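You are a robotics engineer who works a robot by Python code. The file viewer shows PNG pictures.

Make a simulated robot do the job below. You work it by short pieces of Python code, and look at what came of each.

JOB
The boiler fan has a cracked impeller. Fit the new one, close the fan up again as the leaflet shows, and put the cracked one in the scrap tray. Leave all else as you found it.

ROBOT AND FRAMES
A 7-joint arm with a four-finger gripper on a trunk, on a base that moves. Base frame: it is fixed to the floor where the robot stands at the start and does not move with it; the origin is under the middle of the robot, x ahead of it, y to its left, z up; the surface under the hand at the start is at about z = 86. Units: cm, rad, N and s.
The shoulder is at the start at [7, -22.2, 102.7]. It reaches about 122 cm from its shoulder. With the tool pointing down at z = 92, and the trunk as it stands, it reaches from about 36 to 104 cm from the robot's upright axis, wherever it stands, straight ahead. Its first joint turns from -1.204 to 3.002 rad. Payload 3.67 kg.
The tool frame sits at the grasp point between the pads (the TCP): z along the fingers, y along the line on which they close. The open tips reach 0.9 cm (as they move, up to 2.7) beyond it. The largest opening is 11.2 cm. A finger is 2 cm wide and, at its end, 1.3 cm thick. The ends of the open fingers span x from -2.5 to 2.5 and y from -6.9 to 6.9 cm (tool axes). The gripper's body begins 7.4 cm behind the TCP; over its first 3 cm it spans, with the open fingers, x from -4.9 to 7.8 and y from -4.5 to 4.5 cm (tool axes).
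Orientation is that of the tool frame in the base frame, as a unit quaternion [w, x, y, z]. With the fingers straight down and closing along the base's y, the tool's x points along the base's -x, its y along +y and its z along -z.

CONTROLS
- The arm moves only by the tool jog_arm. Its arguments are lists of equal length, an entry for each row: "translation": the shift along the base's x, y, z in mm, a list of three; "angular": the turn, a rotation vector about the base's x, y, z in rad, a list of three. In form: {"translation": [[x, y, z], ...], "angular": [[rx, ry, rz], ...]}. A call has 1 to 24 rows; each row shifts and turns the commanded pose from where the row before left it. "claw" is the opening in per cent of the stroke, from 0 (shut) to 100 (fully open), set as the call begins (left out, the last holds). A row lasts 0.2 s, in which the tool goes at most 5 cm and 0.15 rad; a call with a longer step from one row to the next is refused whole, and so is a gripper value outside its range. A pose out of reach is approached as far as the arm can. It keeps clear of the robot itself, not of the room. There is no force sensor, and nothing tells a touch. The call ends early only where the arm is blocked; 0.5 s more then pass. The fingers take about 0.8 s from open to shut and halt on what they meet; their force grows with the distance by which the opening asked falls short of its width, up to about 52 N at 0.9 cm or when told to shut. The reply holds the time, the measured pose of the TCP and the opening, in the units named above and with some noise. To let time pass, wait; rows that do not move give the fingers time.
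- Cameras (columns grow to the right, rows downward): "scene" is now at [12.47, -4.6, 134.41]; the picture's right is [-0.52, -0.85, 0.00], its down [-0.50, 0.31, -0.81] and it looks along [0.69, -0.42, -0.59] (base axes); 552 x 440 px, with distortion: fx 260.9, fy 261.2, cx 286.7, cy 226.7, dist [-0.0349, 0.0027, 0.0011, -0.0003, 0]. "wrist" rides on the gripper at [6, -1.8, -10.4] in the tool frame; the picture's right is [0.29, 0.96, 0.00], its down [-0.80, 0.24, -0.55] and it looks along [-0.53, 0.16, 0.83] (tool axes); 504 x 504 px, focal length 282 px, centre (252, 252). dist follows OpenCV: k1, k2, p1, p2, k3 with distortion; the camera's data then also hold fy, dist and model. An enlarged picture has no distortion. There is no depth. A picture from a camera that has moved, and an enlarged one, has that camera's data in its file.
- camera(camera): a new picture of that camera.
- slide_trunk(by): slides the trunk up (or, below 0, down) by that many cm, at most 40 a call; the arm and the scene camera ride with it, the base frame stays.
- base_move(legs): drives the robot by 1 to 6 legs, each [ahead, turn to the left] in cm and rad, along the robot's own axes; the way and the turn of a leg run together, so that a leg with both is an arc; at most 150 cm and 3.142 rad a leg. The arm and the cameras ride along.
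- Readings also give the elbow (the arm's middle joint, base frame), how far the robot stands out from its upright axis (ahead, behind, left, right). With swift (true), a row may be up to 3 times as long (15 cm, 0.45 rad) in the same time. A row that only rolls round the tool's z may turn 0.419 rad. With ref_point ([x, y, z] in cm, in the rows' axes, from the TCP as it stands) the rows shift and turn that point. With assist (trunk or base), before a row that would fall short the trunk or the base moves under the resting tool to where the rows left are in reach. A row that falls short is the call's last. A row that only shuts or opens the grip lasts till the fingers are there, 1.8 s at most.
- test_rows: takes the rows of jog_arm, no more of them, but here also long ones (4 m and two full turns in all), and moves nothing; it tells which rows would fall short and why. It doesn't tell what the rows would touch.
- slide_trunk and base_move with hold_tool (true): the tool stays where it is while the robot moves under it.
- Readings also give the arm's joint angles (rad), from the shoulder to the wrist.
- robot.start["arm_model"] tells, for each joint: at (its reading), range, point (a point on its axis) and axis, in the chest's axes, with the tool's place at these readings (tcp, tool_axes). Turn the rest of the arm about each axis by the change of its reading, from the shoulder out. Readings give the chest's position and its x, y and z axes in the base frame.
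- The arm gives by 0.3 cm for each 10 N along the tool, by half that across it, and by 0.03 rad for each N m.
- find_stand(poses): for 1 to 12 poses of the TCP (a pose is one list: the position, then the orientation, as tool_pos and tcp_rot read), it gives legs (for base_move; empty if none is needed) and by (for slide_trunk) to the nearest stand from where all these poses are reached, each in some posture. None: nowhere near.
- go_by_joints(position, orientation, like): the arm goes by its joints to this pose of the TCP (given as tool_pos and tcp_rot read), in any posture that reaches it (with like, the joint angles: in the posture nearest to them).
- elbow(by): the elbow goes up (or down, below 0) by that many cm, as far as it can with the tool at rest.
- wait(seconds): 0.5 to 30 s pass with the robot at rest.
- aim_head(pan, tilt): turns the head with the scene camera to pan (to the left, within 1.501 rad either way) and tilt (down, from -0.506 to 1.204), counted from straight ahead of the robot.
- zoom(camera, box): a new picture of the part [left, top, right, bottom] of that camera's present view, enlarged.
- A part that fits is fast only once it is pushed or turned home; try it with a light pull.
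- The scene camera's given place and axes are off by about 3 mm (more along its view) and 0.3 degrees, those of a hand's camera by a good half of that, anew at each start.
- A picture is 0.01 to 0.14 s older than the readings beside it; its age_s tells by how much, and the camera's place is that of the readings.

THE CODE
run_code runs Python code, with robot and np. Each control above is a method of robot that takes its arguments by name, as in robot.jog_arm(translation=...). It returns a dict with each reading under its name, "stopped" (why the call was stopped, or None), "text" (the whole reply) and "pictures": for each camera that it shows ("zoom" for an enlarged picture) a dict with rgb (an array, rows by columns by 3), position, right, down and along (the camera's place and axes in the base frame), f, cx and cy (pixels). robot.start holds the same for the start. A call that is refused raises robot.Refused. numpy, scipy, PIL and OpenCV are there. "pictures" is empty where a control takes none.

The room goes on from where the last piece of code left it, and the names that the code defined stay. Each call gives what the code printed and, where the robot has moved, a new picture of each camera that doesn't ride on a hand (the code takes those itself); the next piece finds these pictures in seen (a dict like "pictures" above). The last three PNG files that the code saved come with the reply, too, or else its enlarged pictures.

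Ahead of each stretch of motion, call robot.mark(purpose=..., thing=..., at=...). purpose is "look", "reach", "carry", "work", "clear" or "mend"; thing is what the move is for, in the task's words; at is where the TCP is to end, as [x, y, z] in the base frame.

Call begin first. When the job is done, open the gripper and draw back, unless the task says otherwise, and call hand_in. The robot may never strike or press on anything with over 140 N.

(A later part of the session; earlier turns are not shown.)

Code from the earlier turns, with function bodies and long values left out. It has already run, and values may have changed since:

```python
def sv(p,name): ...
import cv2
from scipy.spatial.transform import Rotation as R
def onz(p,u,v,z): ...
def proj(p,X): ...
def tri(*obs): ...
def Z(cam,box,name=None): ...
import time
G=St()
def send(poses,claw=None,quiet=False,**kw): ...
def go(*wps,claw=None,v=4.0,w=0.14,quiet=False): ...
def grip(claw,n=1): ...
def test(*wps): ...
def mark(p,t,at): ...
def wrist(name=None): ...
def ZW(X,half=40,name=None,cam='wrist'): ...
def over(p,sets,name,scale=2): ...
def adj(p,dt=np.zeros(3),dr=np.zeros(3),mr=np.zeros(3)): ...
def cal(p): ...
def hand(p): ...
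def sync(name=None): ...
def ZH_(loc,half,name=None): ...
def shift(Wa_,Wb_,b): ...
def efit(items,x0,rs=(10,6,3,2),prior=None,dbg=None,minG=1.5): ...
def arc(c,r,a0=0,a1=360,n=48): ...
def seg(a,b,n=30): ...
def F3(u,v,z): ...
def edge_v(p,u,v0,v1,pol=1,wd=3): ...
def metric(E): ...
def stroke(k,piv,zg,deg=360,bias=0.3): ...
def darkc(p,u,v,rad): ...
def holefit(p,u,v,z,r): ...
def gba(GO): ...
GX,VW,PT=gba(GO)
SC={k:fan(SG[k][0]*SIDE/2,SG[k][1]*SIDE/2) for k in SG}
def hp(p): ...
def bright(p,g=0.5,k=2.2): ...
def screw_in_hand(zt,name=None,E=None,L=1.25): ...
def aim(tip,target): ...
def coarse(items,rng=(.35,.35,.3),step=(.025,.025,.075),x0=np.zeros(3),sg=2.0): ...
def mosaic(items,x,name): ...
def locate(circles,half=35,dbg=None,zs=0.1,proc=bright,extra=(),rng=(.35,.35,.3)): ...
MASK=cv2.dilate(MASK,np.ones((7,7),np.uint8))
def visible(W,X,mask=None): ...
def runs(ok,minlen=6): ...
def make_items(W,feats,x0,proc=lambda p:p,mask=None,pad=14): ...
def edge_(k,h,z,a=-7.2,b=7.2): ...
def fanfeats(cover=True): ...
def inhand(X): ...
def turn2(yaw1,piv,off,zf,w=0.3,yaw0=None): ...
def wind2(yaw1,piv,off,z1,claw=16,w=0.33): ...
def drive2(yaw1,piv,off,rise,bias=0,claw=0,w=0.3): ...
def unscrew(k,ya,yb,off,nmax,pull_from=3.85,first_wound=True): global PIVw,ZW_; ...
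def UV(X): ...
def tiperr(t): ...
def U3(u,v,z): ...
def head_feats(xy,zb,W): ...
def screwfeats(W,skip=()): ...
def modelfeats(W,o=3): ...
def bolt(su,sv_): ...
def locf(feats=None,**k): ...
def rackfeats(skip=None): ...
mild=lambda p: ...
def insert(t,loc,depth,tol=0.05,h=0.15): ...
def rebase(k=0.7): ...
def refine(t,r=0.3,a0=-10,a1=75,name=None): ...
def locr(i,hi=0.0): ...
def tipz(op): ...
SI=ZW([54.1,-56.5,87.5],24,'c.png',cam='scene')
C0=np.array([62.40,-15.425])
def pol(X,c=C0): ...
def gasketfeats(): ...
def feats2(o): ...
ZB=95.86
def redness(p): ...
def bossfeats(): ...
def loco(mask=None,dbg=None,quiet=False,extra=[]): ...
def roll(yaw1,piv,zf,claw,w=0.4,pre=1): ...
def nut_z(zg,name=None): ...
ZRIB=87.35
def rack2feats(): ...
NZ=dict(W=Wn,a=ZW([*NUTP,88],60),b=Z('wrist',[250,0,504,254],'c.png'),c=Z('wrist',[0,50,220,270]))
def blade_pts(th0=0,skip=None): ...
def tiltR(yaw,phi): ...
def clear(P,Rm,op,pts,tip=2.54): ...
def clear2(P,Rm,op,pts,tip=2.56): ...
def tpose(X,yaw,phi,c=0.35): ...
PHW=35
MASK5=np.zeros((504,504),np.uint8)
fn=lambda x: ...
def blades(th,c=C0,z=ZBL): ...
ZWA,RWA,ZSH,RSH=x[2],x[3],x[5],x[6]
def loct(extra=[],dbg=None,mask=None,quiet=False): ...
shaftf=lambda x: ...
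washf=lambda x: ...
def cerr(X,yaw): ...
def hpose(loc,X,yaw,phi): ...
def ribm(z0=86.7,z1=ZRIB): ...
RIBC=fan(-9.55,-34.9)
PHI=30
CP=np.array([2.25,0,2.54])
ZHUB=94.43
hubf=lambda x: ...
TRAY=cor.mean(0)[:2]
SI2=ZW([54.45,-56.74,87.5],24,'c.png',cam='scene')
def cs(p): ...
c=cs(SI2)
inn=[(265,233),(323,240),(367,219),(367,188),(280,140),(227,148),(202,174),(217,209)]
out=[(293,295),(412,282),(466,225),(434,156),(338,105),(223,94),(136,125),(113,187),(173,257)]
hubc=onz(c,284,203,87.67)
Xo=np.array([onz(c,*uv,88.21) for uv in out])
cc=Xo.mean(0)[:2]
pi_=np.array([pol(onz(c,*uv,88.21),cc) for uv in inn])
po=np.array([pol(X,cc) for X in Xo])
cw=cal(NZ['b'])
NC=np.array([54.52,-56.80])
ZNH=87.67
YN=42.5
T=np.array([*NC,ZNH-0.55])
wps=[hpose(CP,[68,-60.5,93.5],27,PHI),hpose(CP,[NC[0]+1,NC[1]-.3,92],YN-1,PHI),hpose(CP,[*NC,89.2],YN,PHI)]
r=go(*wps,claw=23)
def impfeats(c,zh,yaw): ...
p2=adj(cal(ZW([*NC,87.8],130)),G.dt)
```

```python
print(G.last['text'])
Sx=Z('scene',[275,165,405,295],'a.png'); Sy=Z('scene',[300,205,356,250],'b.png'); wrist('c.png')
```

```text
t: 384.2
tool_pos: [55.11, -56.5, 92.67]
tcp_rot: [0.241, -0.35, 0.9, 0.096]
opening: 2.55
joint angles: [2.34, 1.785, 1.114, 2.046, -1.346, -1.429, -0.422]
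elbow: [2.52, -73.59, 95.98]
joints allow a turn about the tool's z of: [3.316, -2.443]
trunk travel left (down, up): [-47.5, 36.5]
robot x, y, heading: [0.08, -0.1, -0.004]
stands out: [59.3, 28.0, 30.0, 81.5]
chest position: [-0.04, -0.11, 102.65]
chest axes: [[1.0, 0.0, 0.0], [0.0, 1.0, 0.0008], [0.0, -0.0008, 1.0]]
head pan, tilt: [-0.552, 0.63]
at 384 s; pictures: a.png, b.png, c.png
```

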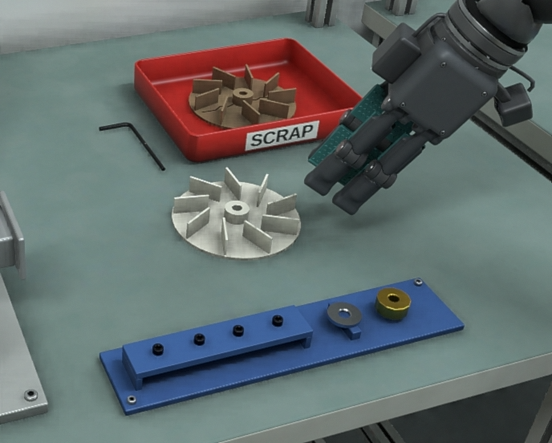

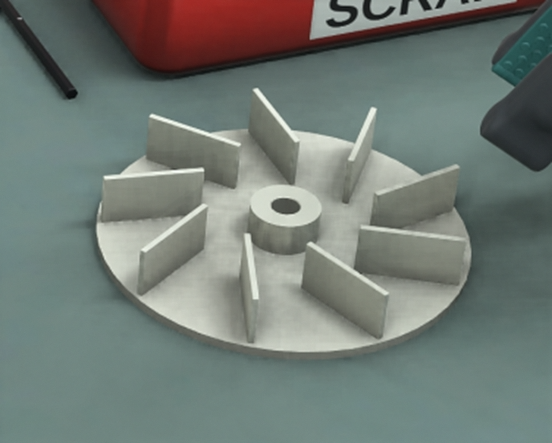

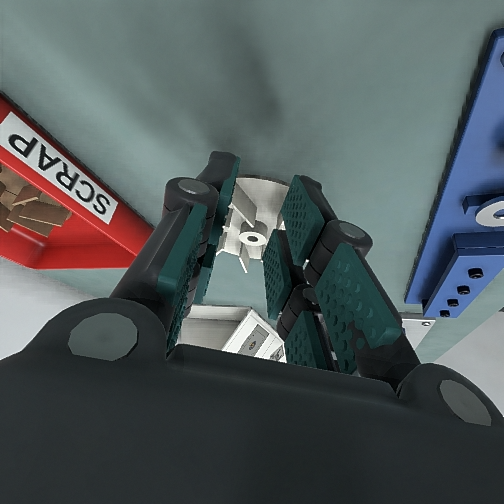

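```python
c=cs(Sy); inn=[(247,236),(310,243),(362,229),(374,194),(349,163),(297,140),(239,143),(203,170),(206,206)]; out=[(255,298),(387,294),(464,240),(457,166),(374,109),(255,90),(152,116),(105,178),(142,251)]
hubc=onz(c,285,206,87.67); Xo=np.array([onz(c,*uv,88.21) for uv in out]); cc=Xo.mean(0)[:2]; print(hubc,cc)
pi_=np.array([pol(onz(c,*uv,88.21),cc) for uv in inn]); po=np.array([pol(X,cc) for X in Xo]); print(pi_[:,0],pi_[:,1]%40); print(po[:,0],(po[:,1]-17.3)%40)
print(tri((c,285,206),(cal(wrist()),253,239)))
time.sleep(1.5); Sy2=Z('scene',[300,205,356,250]); print(np.abs(Sy2['rgb'].astype(int)-Sy['rgb']).mean())
```

```text
[ 60.232 -48.837  87.67 ] [ 60.276 -48.894]
[2.767 2.693 2.806 2.641 2.568 2.795 2.815 2.701 2.697] [35.583 35.666 33.78  34.507 33.145 34.862 33.477 34.768 35.806]
[5.56  5.6   5.564 5.597 5.581 5.569 5.563 5.584 5.62 ] [34.259 34.774 34.206 34.587 34.2   34.574 34.258 34.382 34.234]
(array([ 60.656, -49.188,  87.345]), [0.065, 0.065])
0.7992906293279245
at 384 s; pictures: 1445_zoom.png
```

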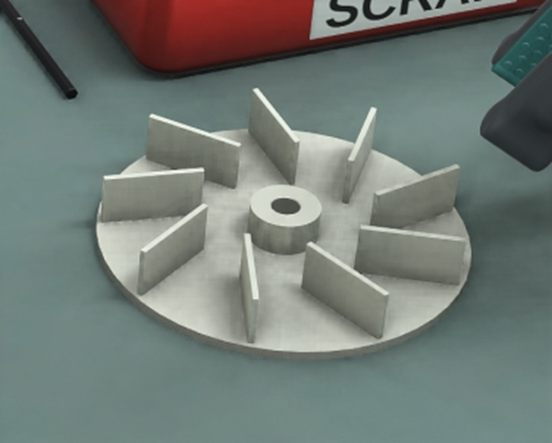

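```python
NC=np.array([60.42,-49.0]); ZNH=87.52; YN=36.4
G.P=np.array(G.last['tool_pos'])
T=np.array([*NC,ZNH-0.55])
mark('mend','new impeller',hpose(CP,T,YN,PHI)[0])
r=go(hpose(CP,[58,-52.5,90.3],39,PHI),hpose(CP,[*NC,89.2],YN,PHI),v=3)
locf(impfeats(NC,ZNH,YN),mask=MASK5,dbg='a.png',rng=(.4,.4,.45)); print(cerr(T,YN))
p2=adj(cal(ZW([*NC,87.8],130)),G.dt); over(p2,[np.vstack(blades(34.4,c=NC,z=ZNH+.54)),arc([*NC,ZNH],1.09)],'b.png')
```

```text
t 385.9 P [ 60.77 -48.45  92.45] dP [-0.196  0.147 -0.075] dR [ 0.001  0.004 -0.001] yaw 36.2 open 2.55 j [2.306, 1.613, 1.049, 2.098, -1.415, -1.255, -0.14] 
locf dt [-0.08   0.382  0.015] err 0.42 136 hand [ 60.77  -48.131  92.42 ] -cmd [-0.196  0.466 -0.104] dR [-0.001  0.005 -0.002]
[0.105 0.5   2.128]
at 386 s; pictures: scene, a.png, b.png
```

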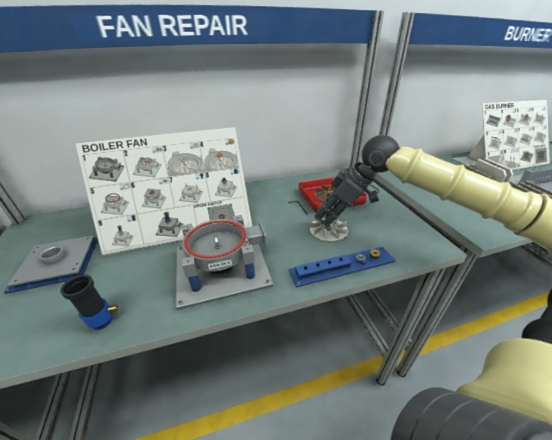

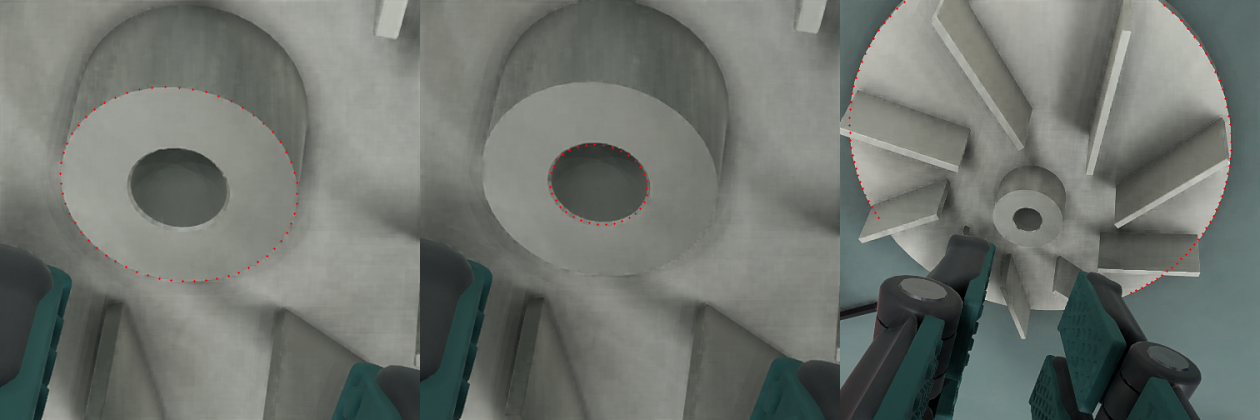

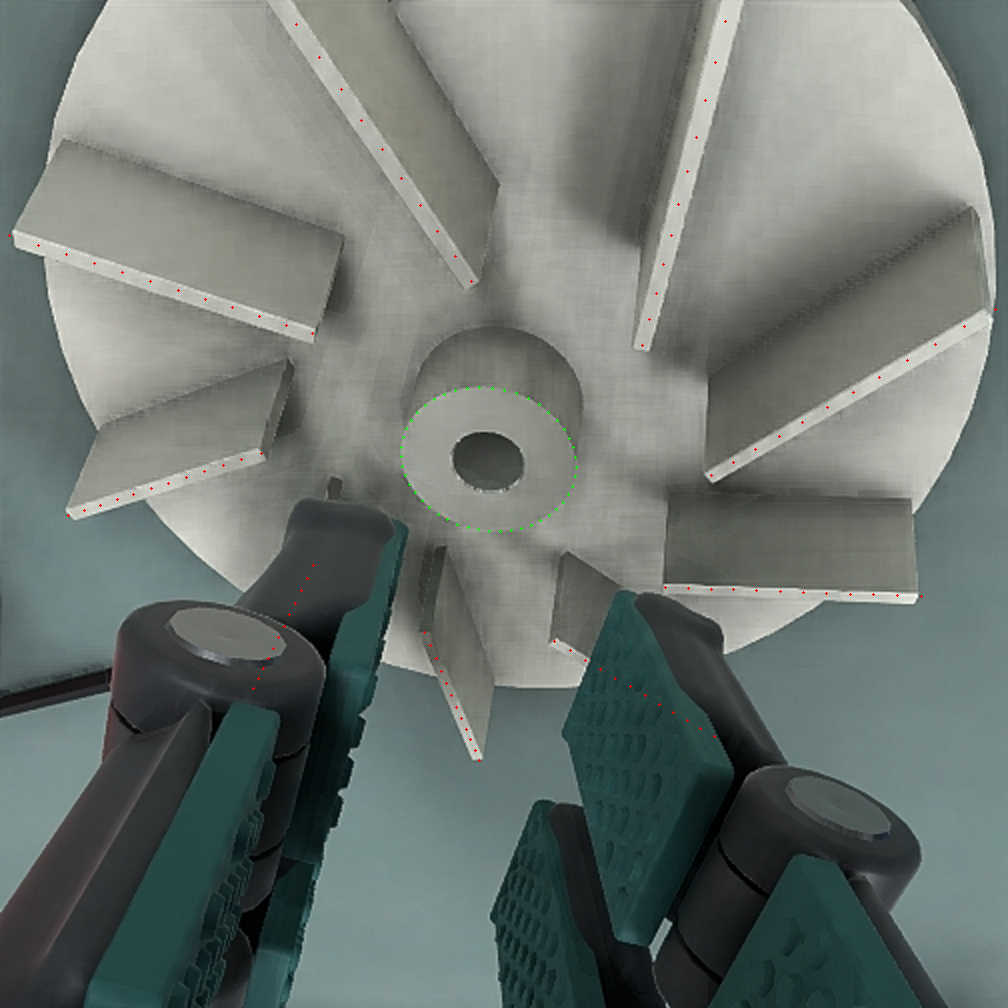

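```python
sh=0.8*G.dt; NC=NC-sh[:2]; ZNH-=sh[2]; G.H=G.H-sh; T=np.array([*NC,ZNH-0.58]); rebase()
mark('reach','new impeller',hpose(CP,T,YN,PHI)[0])
r=go(hpose(CP,T+[0,0,1.35],YN,PHI),v=1,quiet=True)
locf(impfeats(NC,ZNH,YN),mask=MASK5); e=cerr(T,YN); print(e)
if np.hypot(*e[:2])<0.2:
    p2=aim(CP,T); r=send([(p2+[0,0,z],G.R) for z in (1.2,0.75,0.3,0)])
    locf(impfeats(NC,ZNH,YN),mask=MASK5,dbg='c.png'); print(cerr(T,YN))
ZW([*NC,ZNH],80,'a.png'); ZW([*NC,ZNH+.5],18,'b.png',cam='scene');
```

```text
locf dt [-0.028  0.045  0.024] err 0.44 142 hand [ 61.06  -48.882  91.642] -cmd [0.03  0.021 0.04 ] dR [-0.002 -0.002 -0.001]
[ 0.039 -0.008  1.389]
t 387.4 P [ 60.98 -48.83  90.28] dP [-0.013  0.09   0.066] dR [-0.005 -0.004 -0.001] yaw 36.5 open 2.55 j [2.286, 1.627, 1.023, 2.1, -1.445, -1.215, -0.155] 
locf dt [-0.033 -0.095  0.168] err 0.42 136 hand [ 60.994 -48.906  90.27 ] -cmd [0.001 0.014 0.056] dR [-0.003 -0.003 -0.004]
[-0.029  0.009  0.017]
at 387 s; pictures: scene, c.png, a.png, b.png
```

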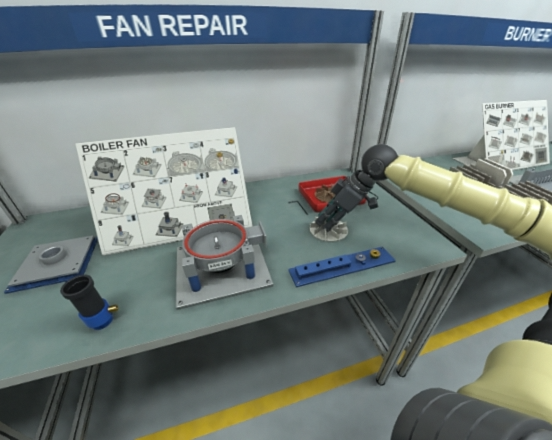

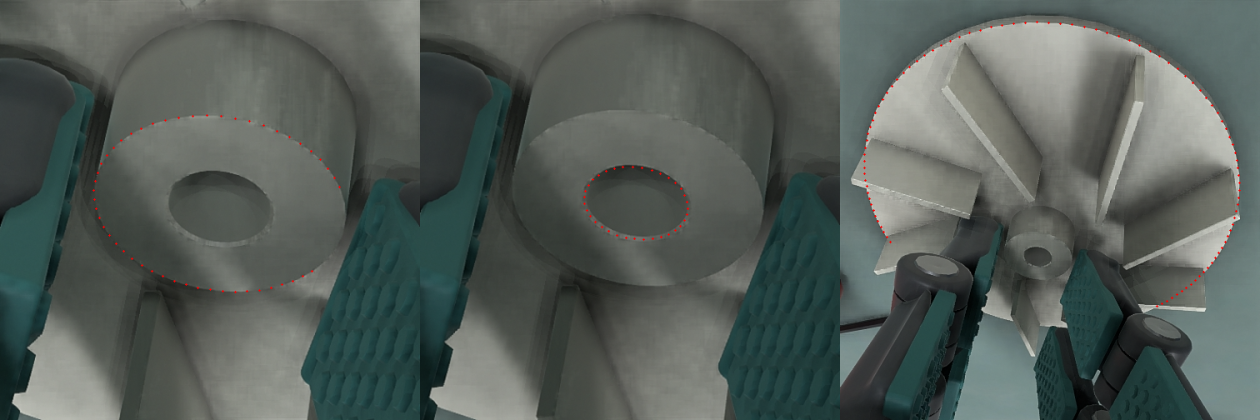

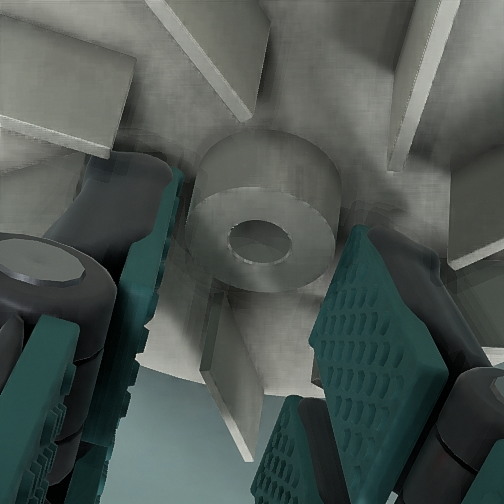

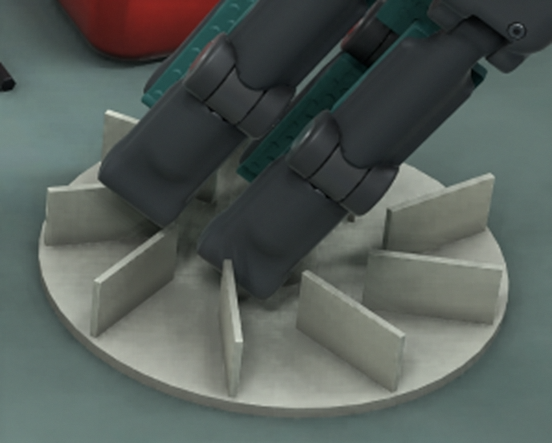

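```python
r=grip(5,2)
locf(impfeats(NC,ZNH,YN),mask=MASK5); IH=inhand([*NC,ZNH]); IAX=G.HR.inv().apply([0,0,1]); print(IH,IAX); IB1=ZH_([2.25,0,2.3],80)
rebase(); YI=50
hv=hpose(IH,[*C0,98.6],YI,PHI)
wps=[(G.P+[0,0,1.5],G.R),hpose(IH,[60.5,-46,97],38,PHI),hpose(IH,[61,-37,101],42,PHI),hpose(IH,[62.2,-19,101.3],YI,PHI),hpose(IH,[*C0,100.3],YI,PHI),hv]
test(*wps,hpose(IH,[*C0,ZHUB],YI,PHI))
mark('carry','new impeller',hpose(IH,[*C0,ZHUB],YI,PHI)[0])
r=go(*wps,v=3.5)
sync('a.png'); IB2=ZH_([2.25,0,2.3],80,'b.png'); SHn=ZW([*C0,96],40,'c.png',cam='scene')
```

```text
t 388.2 P [ 60.99 -48.87  90.13] dP [-0.003  0.05  -0.084] dR [-0.005 -0.004 -0.001] yaw 36.5 open 2.04 j [2.286, 1.623, 1.023, 2.098, -1.443, -1.215, -0.155] 
locf dt [-0.078 -0.067 -0.031] err 0.44 132 hand [ 60.995 -48.899  90.216] -cmd [0.002 0.021 0.002] dR [-0.003 -0.003 -0.004]
[ 1.921 -0.014  2.016] [-0.501 -0.004 -0.866]
every row is in reach
t 392.1 P [ 62.68 -15.08 101.22] dP [-0.131 -0.166 -0.087] dR [0.001 0.004 0.003] yaw 50.0 open 2.04 j [2.29, 1.016, 1.141, 2.201, -1.292, -1.018, 0.258] 
hand [ 62.99  -15.013 101.281] -cmd [ 0.18  -0.099 -0.026] -read [0.31  0.067 0.061] dR [ 0.002 -0.     0.002]
at 392 s; pictures: scene, a.png, b.png, c.png
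```

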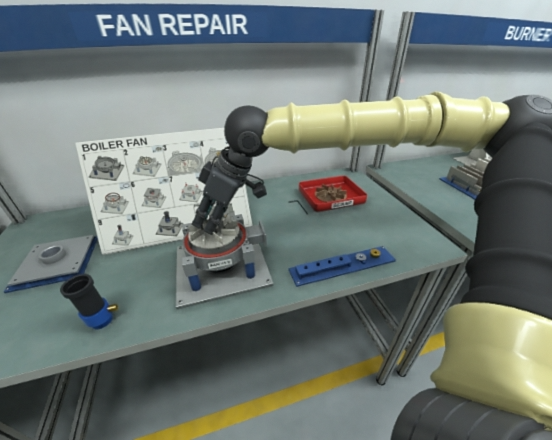

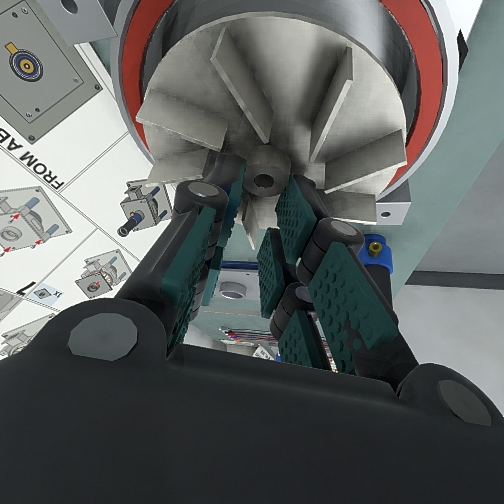

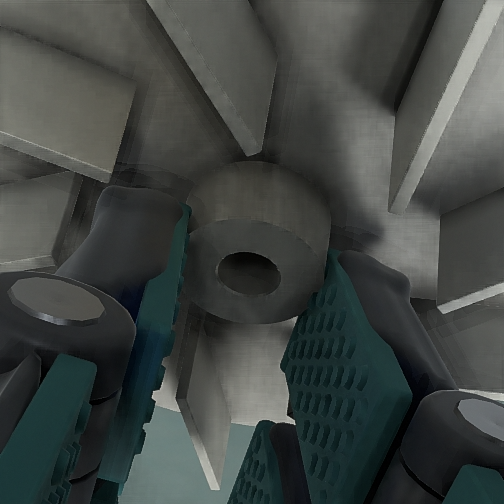

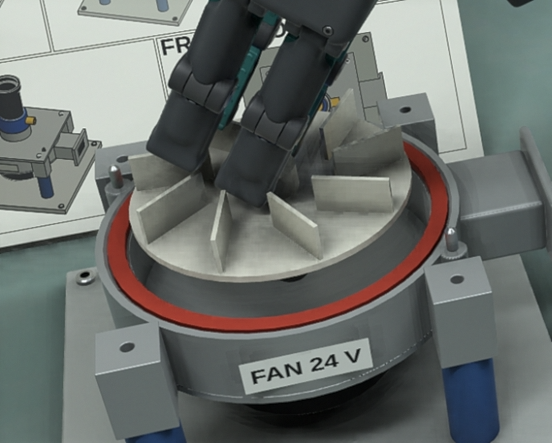

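```python
print(np.abs(IB1['rgb'].astype(int)-IB2['rgb']).mean(),shift(IB1,IB2,(180,150,340,330)),shift(IB1,IB2,(380,0,504,220)))
def imp_in_hand(dbg=None):
    Rb=R.from_euler('y',PHI,degrees=True)*R.from_euler('x',180,degrees=True)   # impeller frame in the hand: z up
    def fr(x): return R.from_rotvec([x[3],x[4],0])*Rb
    def mk(r,dz,a0=0,a1=360,n=60): return lambda x:x[:3]+fr(x).apply(arc([0,0,dz],r,a0,a1,n))
    W=wrist(); Wh=hp(W); x0=np.r_[IH,0,0]; items=[]
    for fn in [mk(1.09,0),mk(0.45,0,n=36),mk(1.09,-1.12,-70,70,30),mk(5.74,-1.12,-75,75,80),mk(5.74,-1.12,165,195,12)]:
        X=fn(x0); rs_=runs(visible(Wh,X,MASK))
        if not rs_: continue
        uv=proj(Wh,X[np.concatenate(rs_)]); c=(uv.max(0)+uv.min(0))/2; h=min(250,max(40,(uv.max(0)-uv.min(0)).max()/2+14)); c=c.clip(h,504-h)
        items.append((hp(Z('wrist',[c[0]-h,c[1]-h,c[0]+h,c[1]+h])),lambda x,fn=fn,rs_=rs_:[(fn(x)[i],0) for i in rs_]))
    x,e,n=efit(items,x0,rs=(6,4,2),prior=lambda x:(x-x0)/np.array([.05,.05,.05,.03,.03]),minG=.6)
    if dbg: mosaic(items,x,dbg)
    print('in hand',x,e,n); return x[:3],fr(x).apply([0,0,1])
IH2,IAX2=imp_in_hand('a.png')
MASK6=MASK.copy(); Wc=cal(wrist()); P_,Rt_=hand(wrist())
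pts=np.vstack([proj(Wc,arc(P_+Rt_.apply(IH)+[0,0,dz],5.85)) for dz in (-1.5,0.55)]); cv2.fillConvexPoly(MASK6,cv2.convexHull(pts.astype(np.int32)),1)
loct([lambda x,k=k:arc(np.array([*SC[k],ZB])-x,0.28,n=36) for k in SC],mask=MASK6,dbg='b.png')
BOT=IH2-1.5*IAX2; print('axis',G.HR.apply(IAX2),'hole bottom',G.H+G.HR.apply(BOT)-[*C0,ZSH])
```

```text
19.534970238095237 (array([ 0.429, -0.391], dtype=float32), 0.8032137474420888) (array([0.22 , 1.653], dtype=float32), 0.9334546987887247)
in hand [ 1.909 -0.021  1.97  -0.008  0.   ] 0.2500610035525271 91
loct dt [-0.162  0.131  0.022] err 0.58 55 hand [ 62.829 -14.881 101.303] -cmd [ 0.018  0.032 -0.004] dR [ 0.002 -0.     0.002]
axis [ 0.005 -0.006  1.   ] hole bottom [0.009 0.031 1.125]
at 392 s; pictures: a.png, b.png
```

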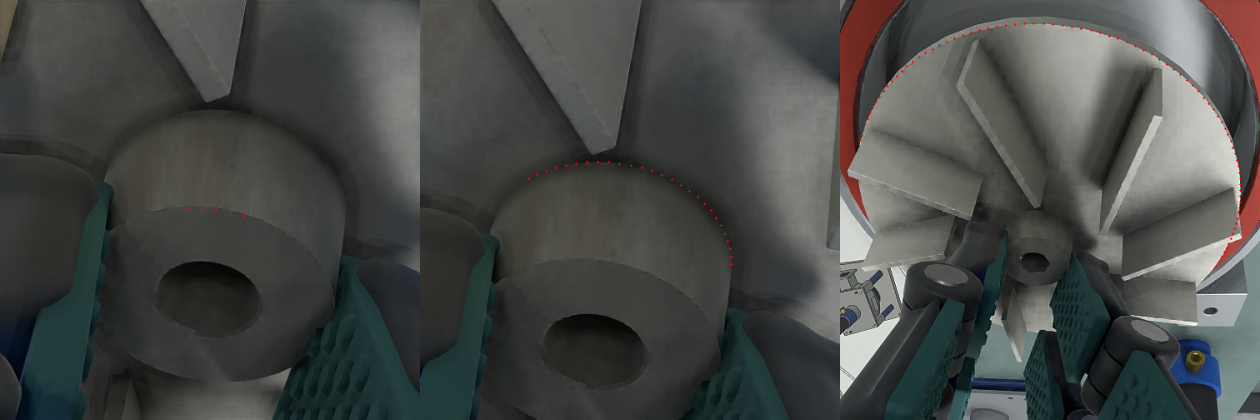

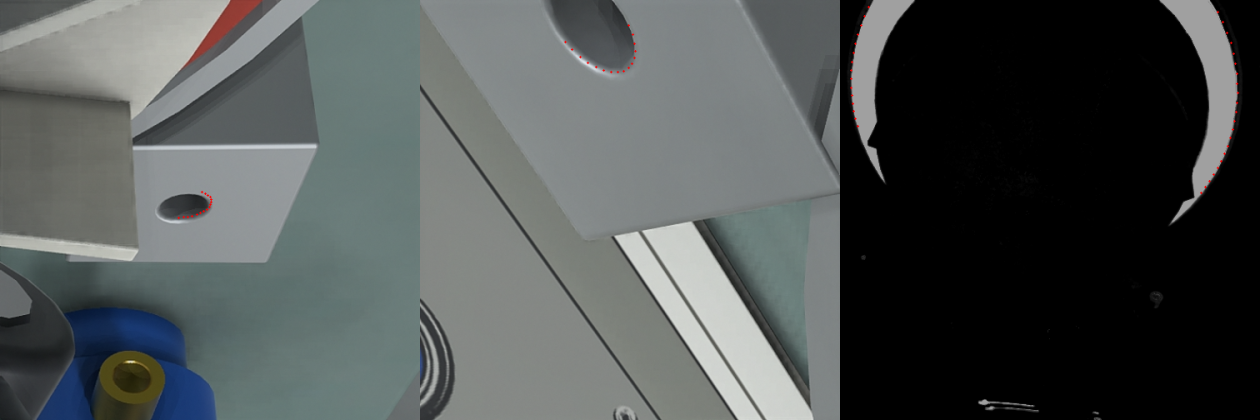

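```python
bh=[lambda x,k=k:arc(np.array([*SC[k],ZB])-x,0.28,n=36) for k in SC]
def berr(): return G.H+G.HR.apply(BOT)-[*C0,ZSH]
r=go((aim(BOT,[*C0,ZSH+0.15]),None),v=0.6,quiet=True)
loct(bh,mask=MASK6); e=berr(); print(e)
if np.hypot(*e[:2])<0.2:
    p2=aim(BOT,[*C0,ZSH-0.7]); r=send([(p2+[0,0,z],G.R) for z in (0.8,0.45,0)])
    loct(bh,mask=MASK6,dbg='c.png'); print(berr())
IB3=ZH_([2.25,0,2.3],80,'a.png'); print(shift(IB2,IB3,(380,0,504,220))); ZW([*C0,96],40,'b.png',cam='scene');
```

```text
loct dt [-0.068  0.12   0.162] err 0.69 96 hand [ 62.893 -14.925 100.297] -cmd [ 0.091  0.019 -0.035] dR [-0.001 -0.     0.001]
[ 0.073 -0.024  0.121]
t 394.2 P [ 62.83 -14.99  99.59] dP [ 0.101 -0.069  0.079] dR [-0.004  0.001  0.003] yaw 50.2 open 2.04 j [2.278, 1.018, 1.121, 2.215, -1.321, -0.993, 0.271] 
loct dt [-0.003  0.098 -0.023] err 0.72 104 hand [ 62.802 -14.886  99.535] -cmd [0.074 0.035 0.024] dR [-0.003  0.002  0.001]
[-0.025  0.007 -0.639]
(array([0.022, 0.198], dtype=float32), 0.9984759851628363)
at 394 s; pictures: scene, c.png, a.png, b.png
```

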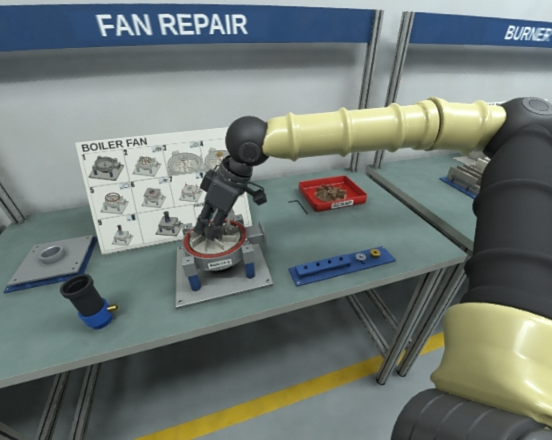

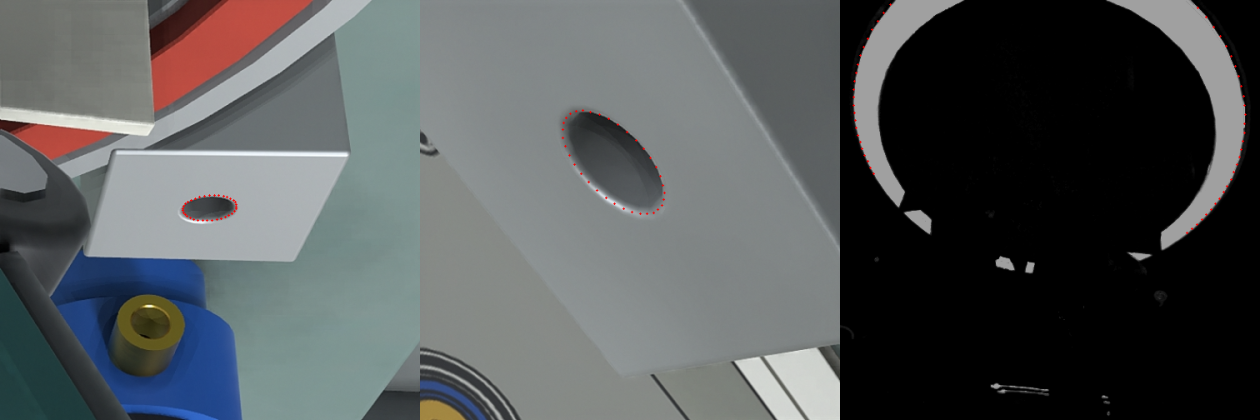

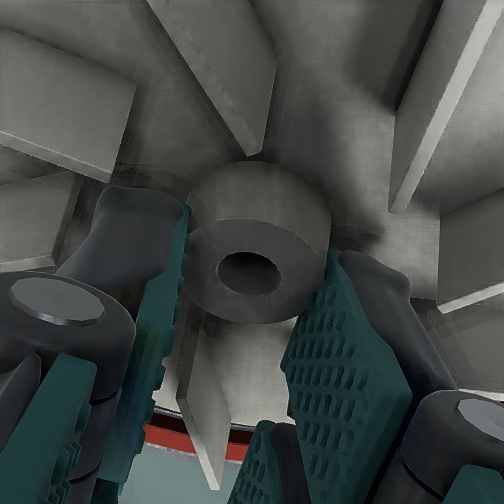

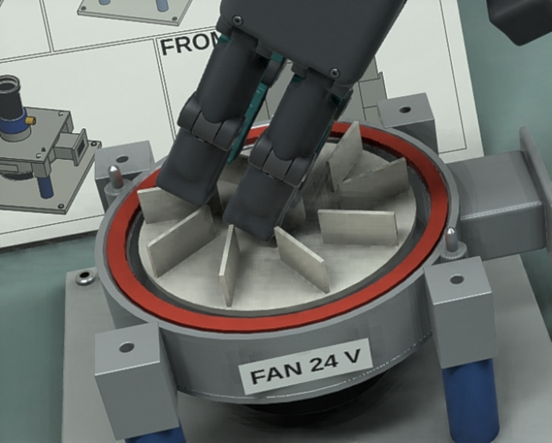

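```python
mark('work','new impeller',hpose(IH,[*C0,ZHUB],YI,PHI)[0])
p2=aim(IH2,[*C0,ZHUB-0.25]); r=send([(p2+[0,0,z],G.R) for z in (2.1,1.45,0.85,0.4,0.15,0)])
loct(bh+[shaftf],mask=MASK5,dbg='c.png'); print(G.H+G.HR.apply(IH2)-[*C0,ZHUB])
IB4=ZH_([2.25,0,2.3],80,'a.png'); print(shift(IB2,IB4,(380,0,504,220))); ZW([*C0,96],40,'b.png',cam='scene');
```

```text
t 395.5 P [ 62.81 -15.05  97.24] dP [ 0.067 -0.124  0.425] dR [-0.003 -0.001  0.001] yaw 50.1 open 2.04 j [2.26, 1.019, 1.091, 2.232, -1.367, -0.96, 0.286] 
loct dt [0.072 0.085 0.058] err 0.24 113 hand [ 62.779 -14.924  97.198] -cmd [0.036 0.002 0.384] dR [-0.004 -0.001  0.002]
[-0.031 -0.036  0.109]
(array([0.389, 0.33 ], dtype=float32), 0.9866492185878843)
at 396 s; pictures: scene, c.png, a.png, b.png
```

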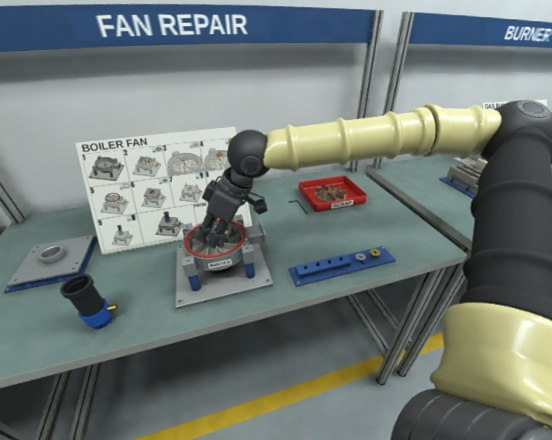

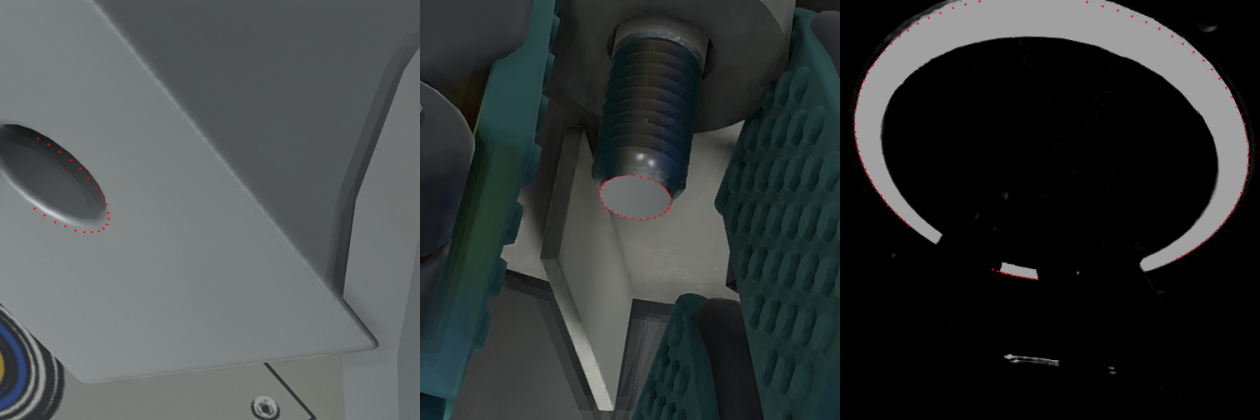

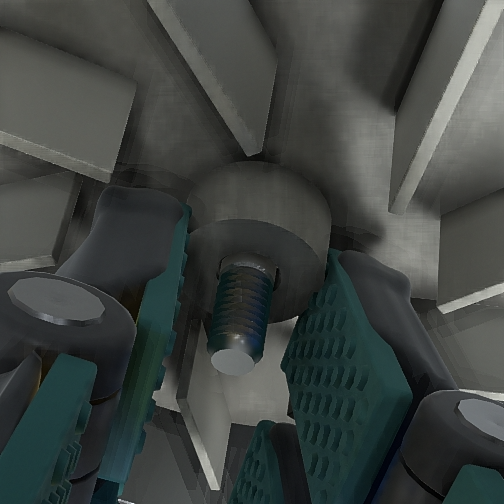

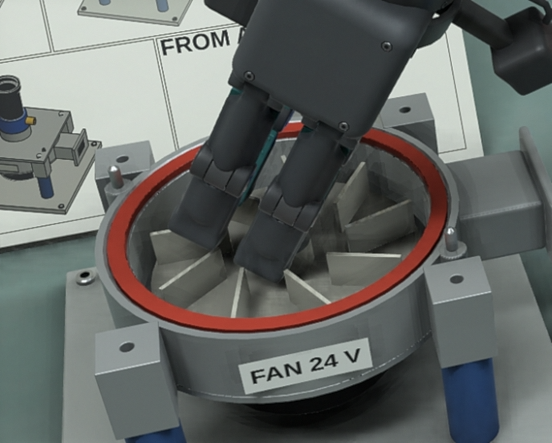

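```python
mark('clear','new impeller',G.P+[0,0,4.5])
r=send([(G.P+[0,0,0.3],G.R)],quiet=True); r=grip(22.5,2)
r=go((G.P+[0,0,1.4],None),(G.P+[0,0,4.3],None),v=1.5)
hubf=lambda x:arc(np.array([*C0,ZHUB])-x,1.09,n=50)
loct(bh+[shaftf],mask=MASK5); p2=adj(cal(ZW([*C0,94.6],130)),G.dt)
def fitphase(p,c,z,th0):
    def fn(x):
        out=[]
        for B_ in blades(x[0],c,z):
            d=B_[-1]-B_[0]; n=np.array([-d[1],d[0],0])/np.linalg.norm(d); out+=[(B_+0.09*n,0),(B_-0.09*n,0)]
        return out
    x=coarse([(p,fn)],rng=(8,),step=(.25,),x0=np.array([th0]),sg=1.0); return x[0]
PHN=fitphase(p2,C0,94.97,YI-2.); print(PHN)
over(p2,[np.vstack(blades(PHN,z=94.97)),arc([*C0,ZHUB],1.09)],'b.png'); SNn=ZW([*C0,94.5],16,'a.png',cam='scene')
```

```text
t 396.7 P [ 62.84 -14.95  97.1 ] dP [ 0.097 -0.024 -0.015] dR [ 0.004 -0.001  0.   ] yaw 50.0 open 2.56 j [2.258, 1.021, 1.089, 2.232, -1.367, -0.951, 0.284] 
t 397.9 P [ 62.6  -15.19 101.51] dP [-0.143 -0.264  0.095] dR [ 0.004 -0.001  0.   ] yaw 50.0 open 2.56 j [2.299, 1.019, 1.133, 2.204, -1.29, -1.007, 0.258] 
loct dt [ 0.027  0.026 -0.075] err 0.33 137 hand [ 62.775 -15.002 101.457] -cmd [ 0.032 -0.076  0.043] dR [ 0.005 -0.003 -0.   ]
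43.5
at 398 s; pictures: scene, b.png, a.png
```

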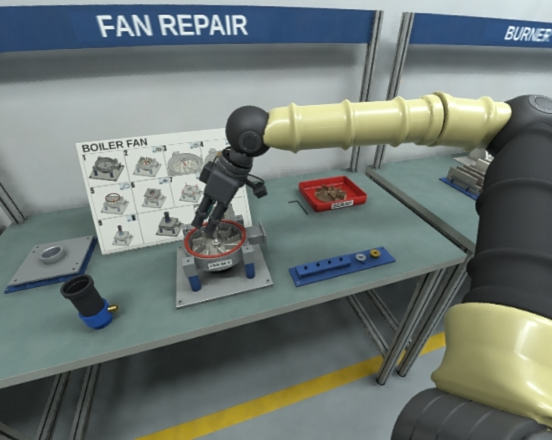

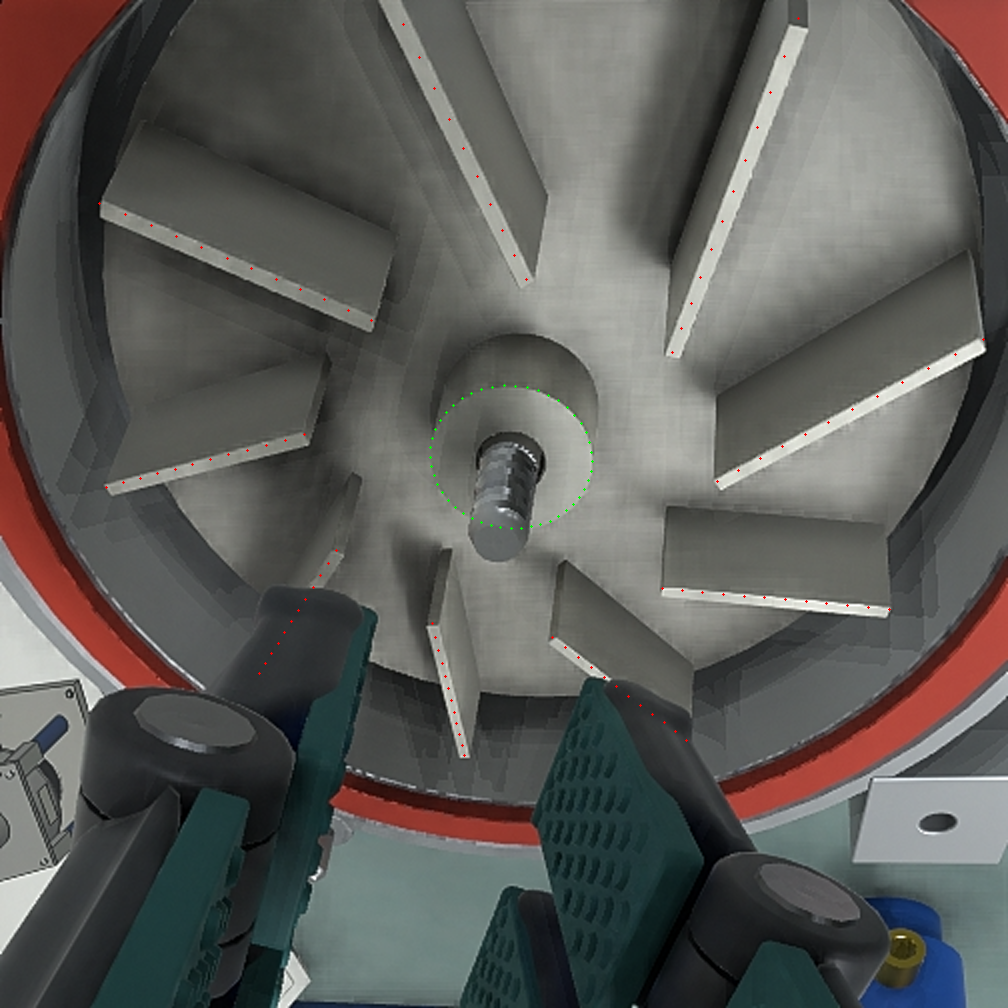

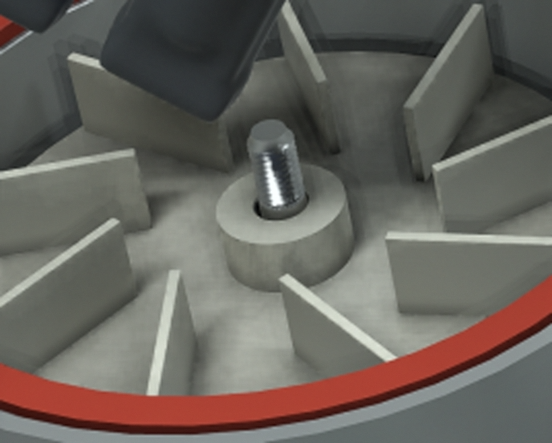

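```python
Sz=ZW([*RIBC,87.6],22,'c.png',cam='scene'); rebase()
CP=np.array([2.15,0,2.54]); WC=RIBC.copy(); ZWT=ZRIB+0.3; T=np.array([*WC,ZWT-0.3]); YR=24
wps=[hpose(CP,[61,-19,100],48,31),hpose(CP,[52,-36,98.5],36,PHW),hpose(CP,[*WC,92.3],YR,PHW),hpose(CP,T+[0,0,1.5],YR,PHW)]
mark('reach','washer',hpose(CP,T,YR,PHW)[0])
r=go(*wps,claw=29)
def washfeats(c,z,yaw): return [lambda x:arc(np.array([*c,z])-x[:3],RWA,n=72),lambda x:arc(np.array([*c,z-.3])-x[:3],RWA,yaw+180-60,yaw+180+60,30),lambda x:arc(np.array([*c,z])-x[:3],0.515,n=36)]
locf(washfeats(WC,ZWT,YR),mask=MASK5,dbg='a.png',proc=mild,rng=(.4,.4,.4)); print(cerr(T,YR)); sv(G.W,'b.png')
```

```text
t 400.9 P [ 45.2  -47.32  92.08] dP [-0.072 -0.28  -0.084] dR [-0.004  0.003  0.007] yaw 24.5 open 3.25 j [2.381, 2.002, 1.187, 2.449, -1.545, -1.442, 0.093] 
locf dt [-0.148  0.199 -0.189] err 0.26 139 hand [ 45.091 -47.02   91.95 ] -cmd [-0.181  0.02  -0.214] dR [-0.003  0.003  0.007]
[-0.169  0.082  1.287]
at 401 s; pictures: scene, c.png, a.png, b.png
```

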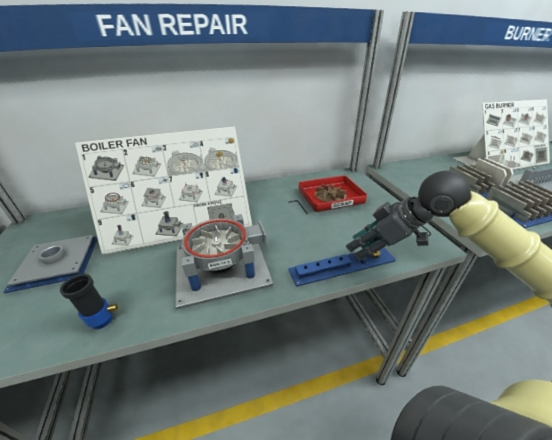

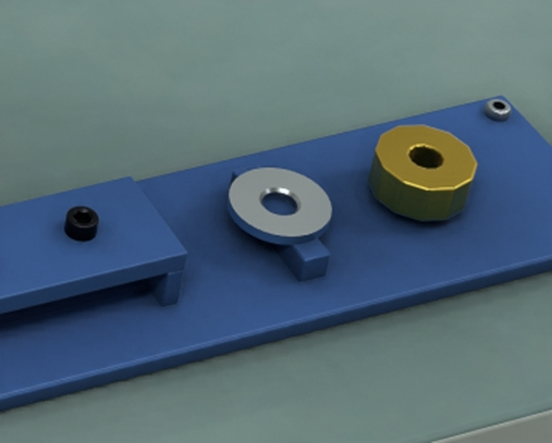

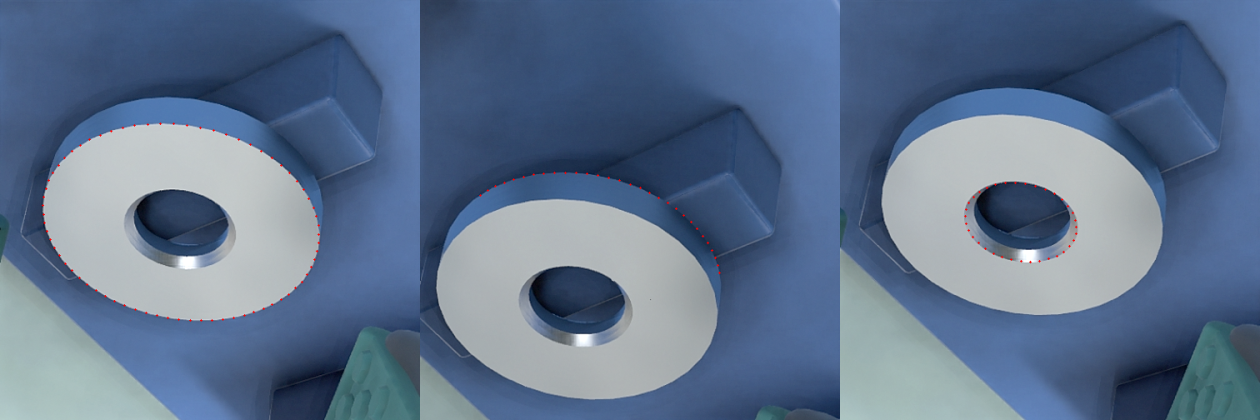

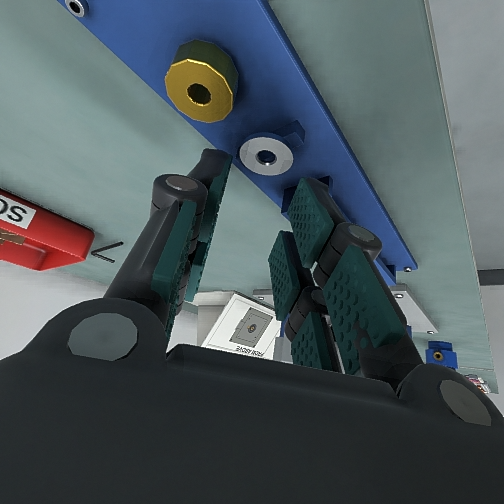

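```python
p2=aim(CP,T); r=send([(p2+[0,0,z],G.R) for z in (0.9,0.4,0)])
locf(washfeats(WC,ZWT,YR),mask=MASK5,proc=mild); e=cerr(T,YR); print(e); ZH_([2.15,0,2.3],70,'a.png')
if abs(e[0])>0.07 or abs(e[2])>0.07 or abs(e[1])>0.1:
    r=send([(G.P+0.8*(aim(CP,T)-G.P),G.R)],quiet=True)
r=grip(17,2)
locf(washfeats(WC,ZWT,YR),mask=MASK,proc=mild,dbg='c.png'); print(cerr(T,YR)); WAH=inhand([*WC,ZWT]); print(WAH); WA3=ZH_([2.15,0,2.3],70,'b.png')
```

```text
t 402.0 P [ 45.48 -47.08  90.81] dP [ 0.02  -0.034 -0.066] dR [-0.004  0.003  0.007] yaw 24.5 open 3.25 j [2.398, 2.018, 1.133, 2.45, -1.581, -1.428, 0.082] 
locf dt [-0.185  0.209 -0.064] err 0.29 124 hand [ 45.45  -46.923  90.752] -cmd [-0.01   0.124 -0.125] dR [-0.004  0.003  0.01 ]
[0.197 0.023 0.089]
t 403.4 P [ 45.36 -47.42  90.74] dP [ 0.037 -0.292 -0.065] dR [-0.004  0.003  0.007] yaw 24.5 open 2.39 j [2.396, 2.023, 1.136, 2.45, -1.581, -1.429, 0.077] 
locf dt [-0.101  0.297 -0.069] err 0.46 49 hand [ 45.262 -47.041  90.661] -cmd [-0.062  0.087 -0.144] dR [-0.     0.002  0.01 ]
[-0.017  0.002 -0.002]
[ 1.963 -0.002  2.302]
at 403 s; pictures: scene, a.png, c.png, b.png
```

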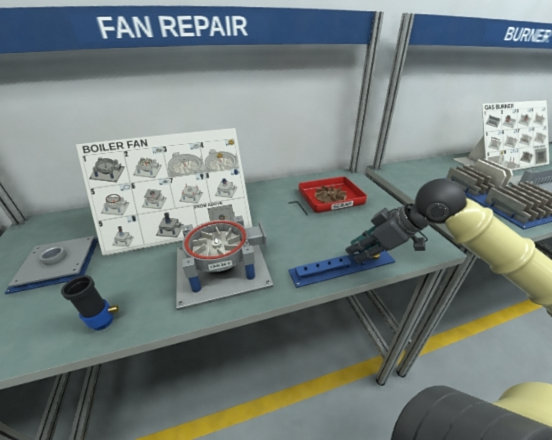

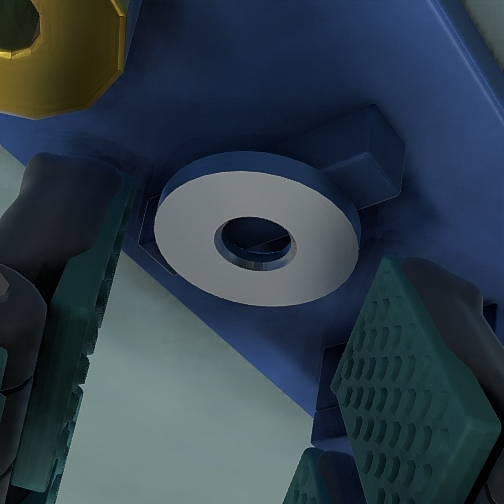

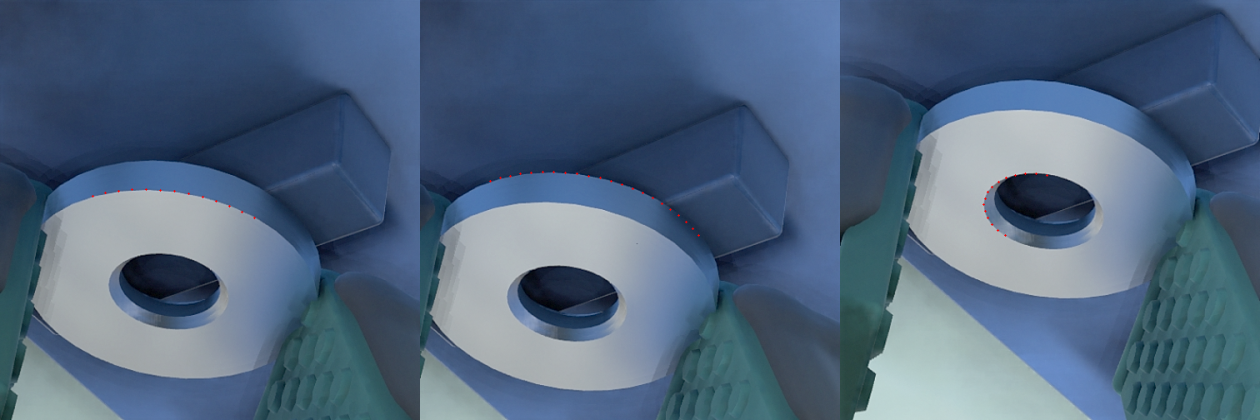

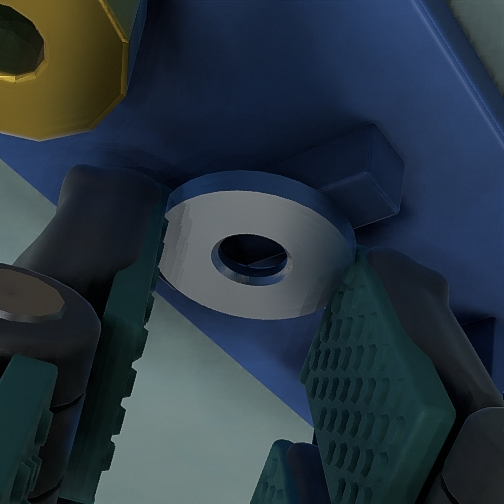

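```python
WAH=np.array([1.98,0,2.325]); WB=WAH+0.3*np.array([np.sin(np.radians(PHW)),0,np.cos(np.radians(PHW))]); YW=45
rebase()
wps=[(G.P+[0,0,3],G.R),hpose(WB,[50,-39,98],32,PHW),hpose(WB,[60.5,-19.5,99.8],YW,PHW),hpose(WB,[*C0,98.8],YW,PHW),hpose(WB,[*C0,ZSH+1.1],YW,PHW)]
mark('carry','washer',hpose(WB,[*C0,ZHUB],YW,PHW)[0])
r=go(*wps)
hubn=lambda x:arc(np.array([*C0,ZHUB])-x,1.09,YW+180-100,YW+180+100,50)
loct(bh+[hubn],mask=MASK5,dbg='a.png'); print(G.H+G.HR.apply(WB)-[*C0,ZSH]); WA4=ZH_([2.15,0,2.3],70,'b.png')
```

```text
t 406.3 P [ 62.73 -15.19 100.48] dP [0.126 0.031 0.024] dR [-0.    -0.003 -0.002] yaw 44.9 open 2.39 j [2.302, 1.052, 1.108, 2.262, -1.424, -0.932, 0.417] 
loct dt [0.011 0.01  0.201] err 0.39 138 hand [ 62.745 -15.22  100.5  ] -cmd [0.141 0.001 0.044] dR [-0.001 -0.002 -0.005]
[ 0.147 -0.001  1.144]
at 406 s; pictures: scene, a.png, b.png
```

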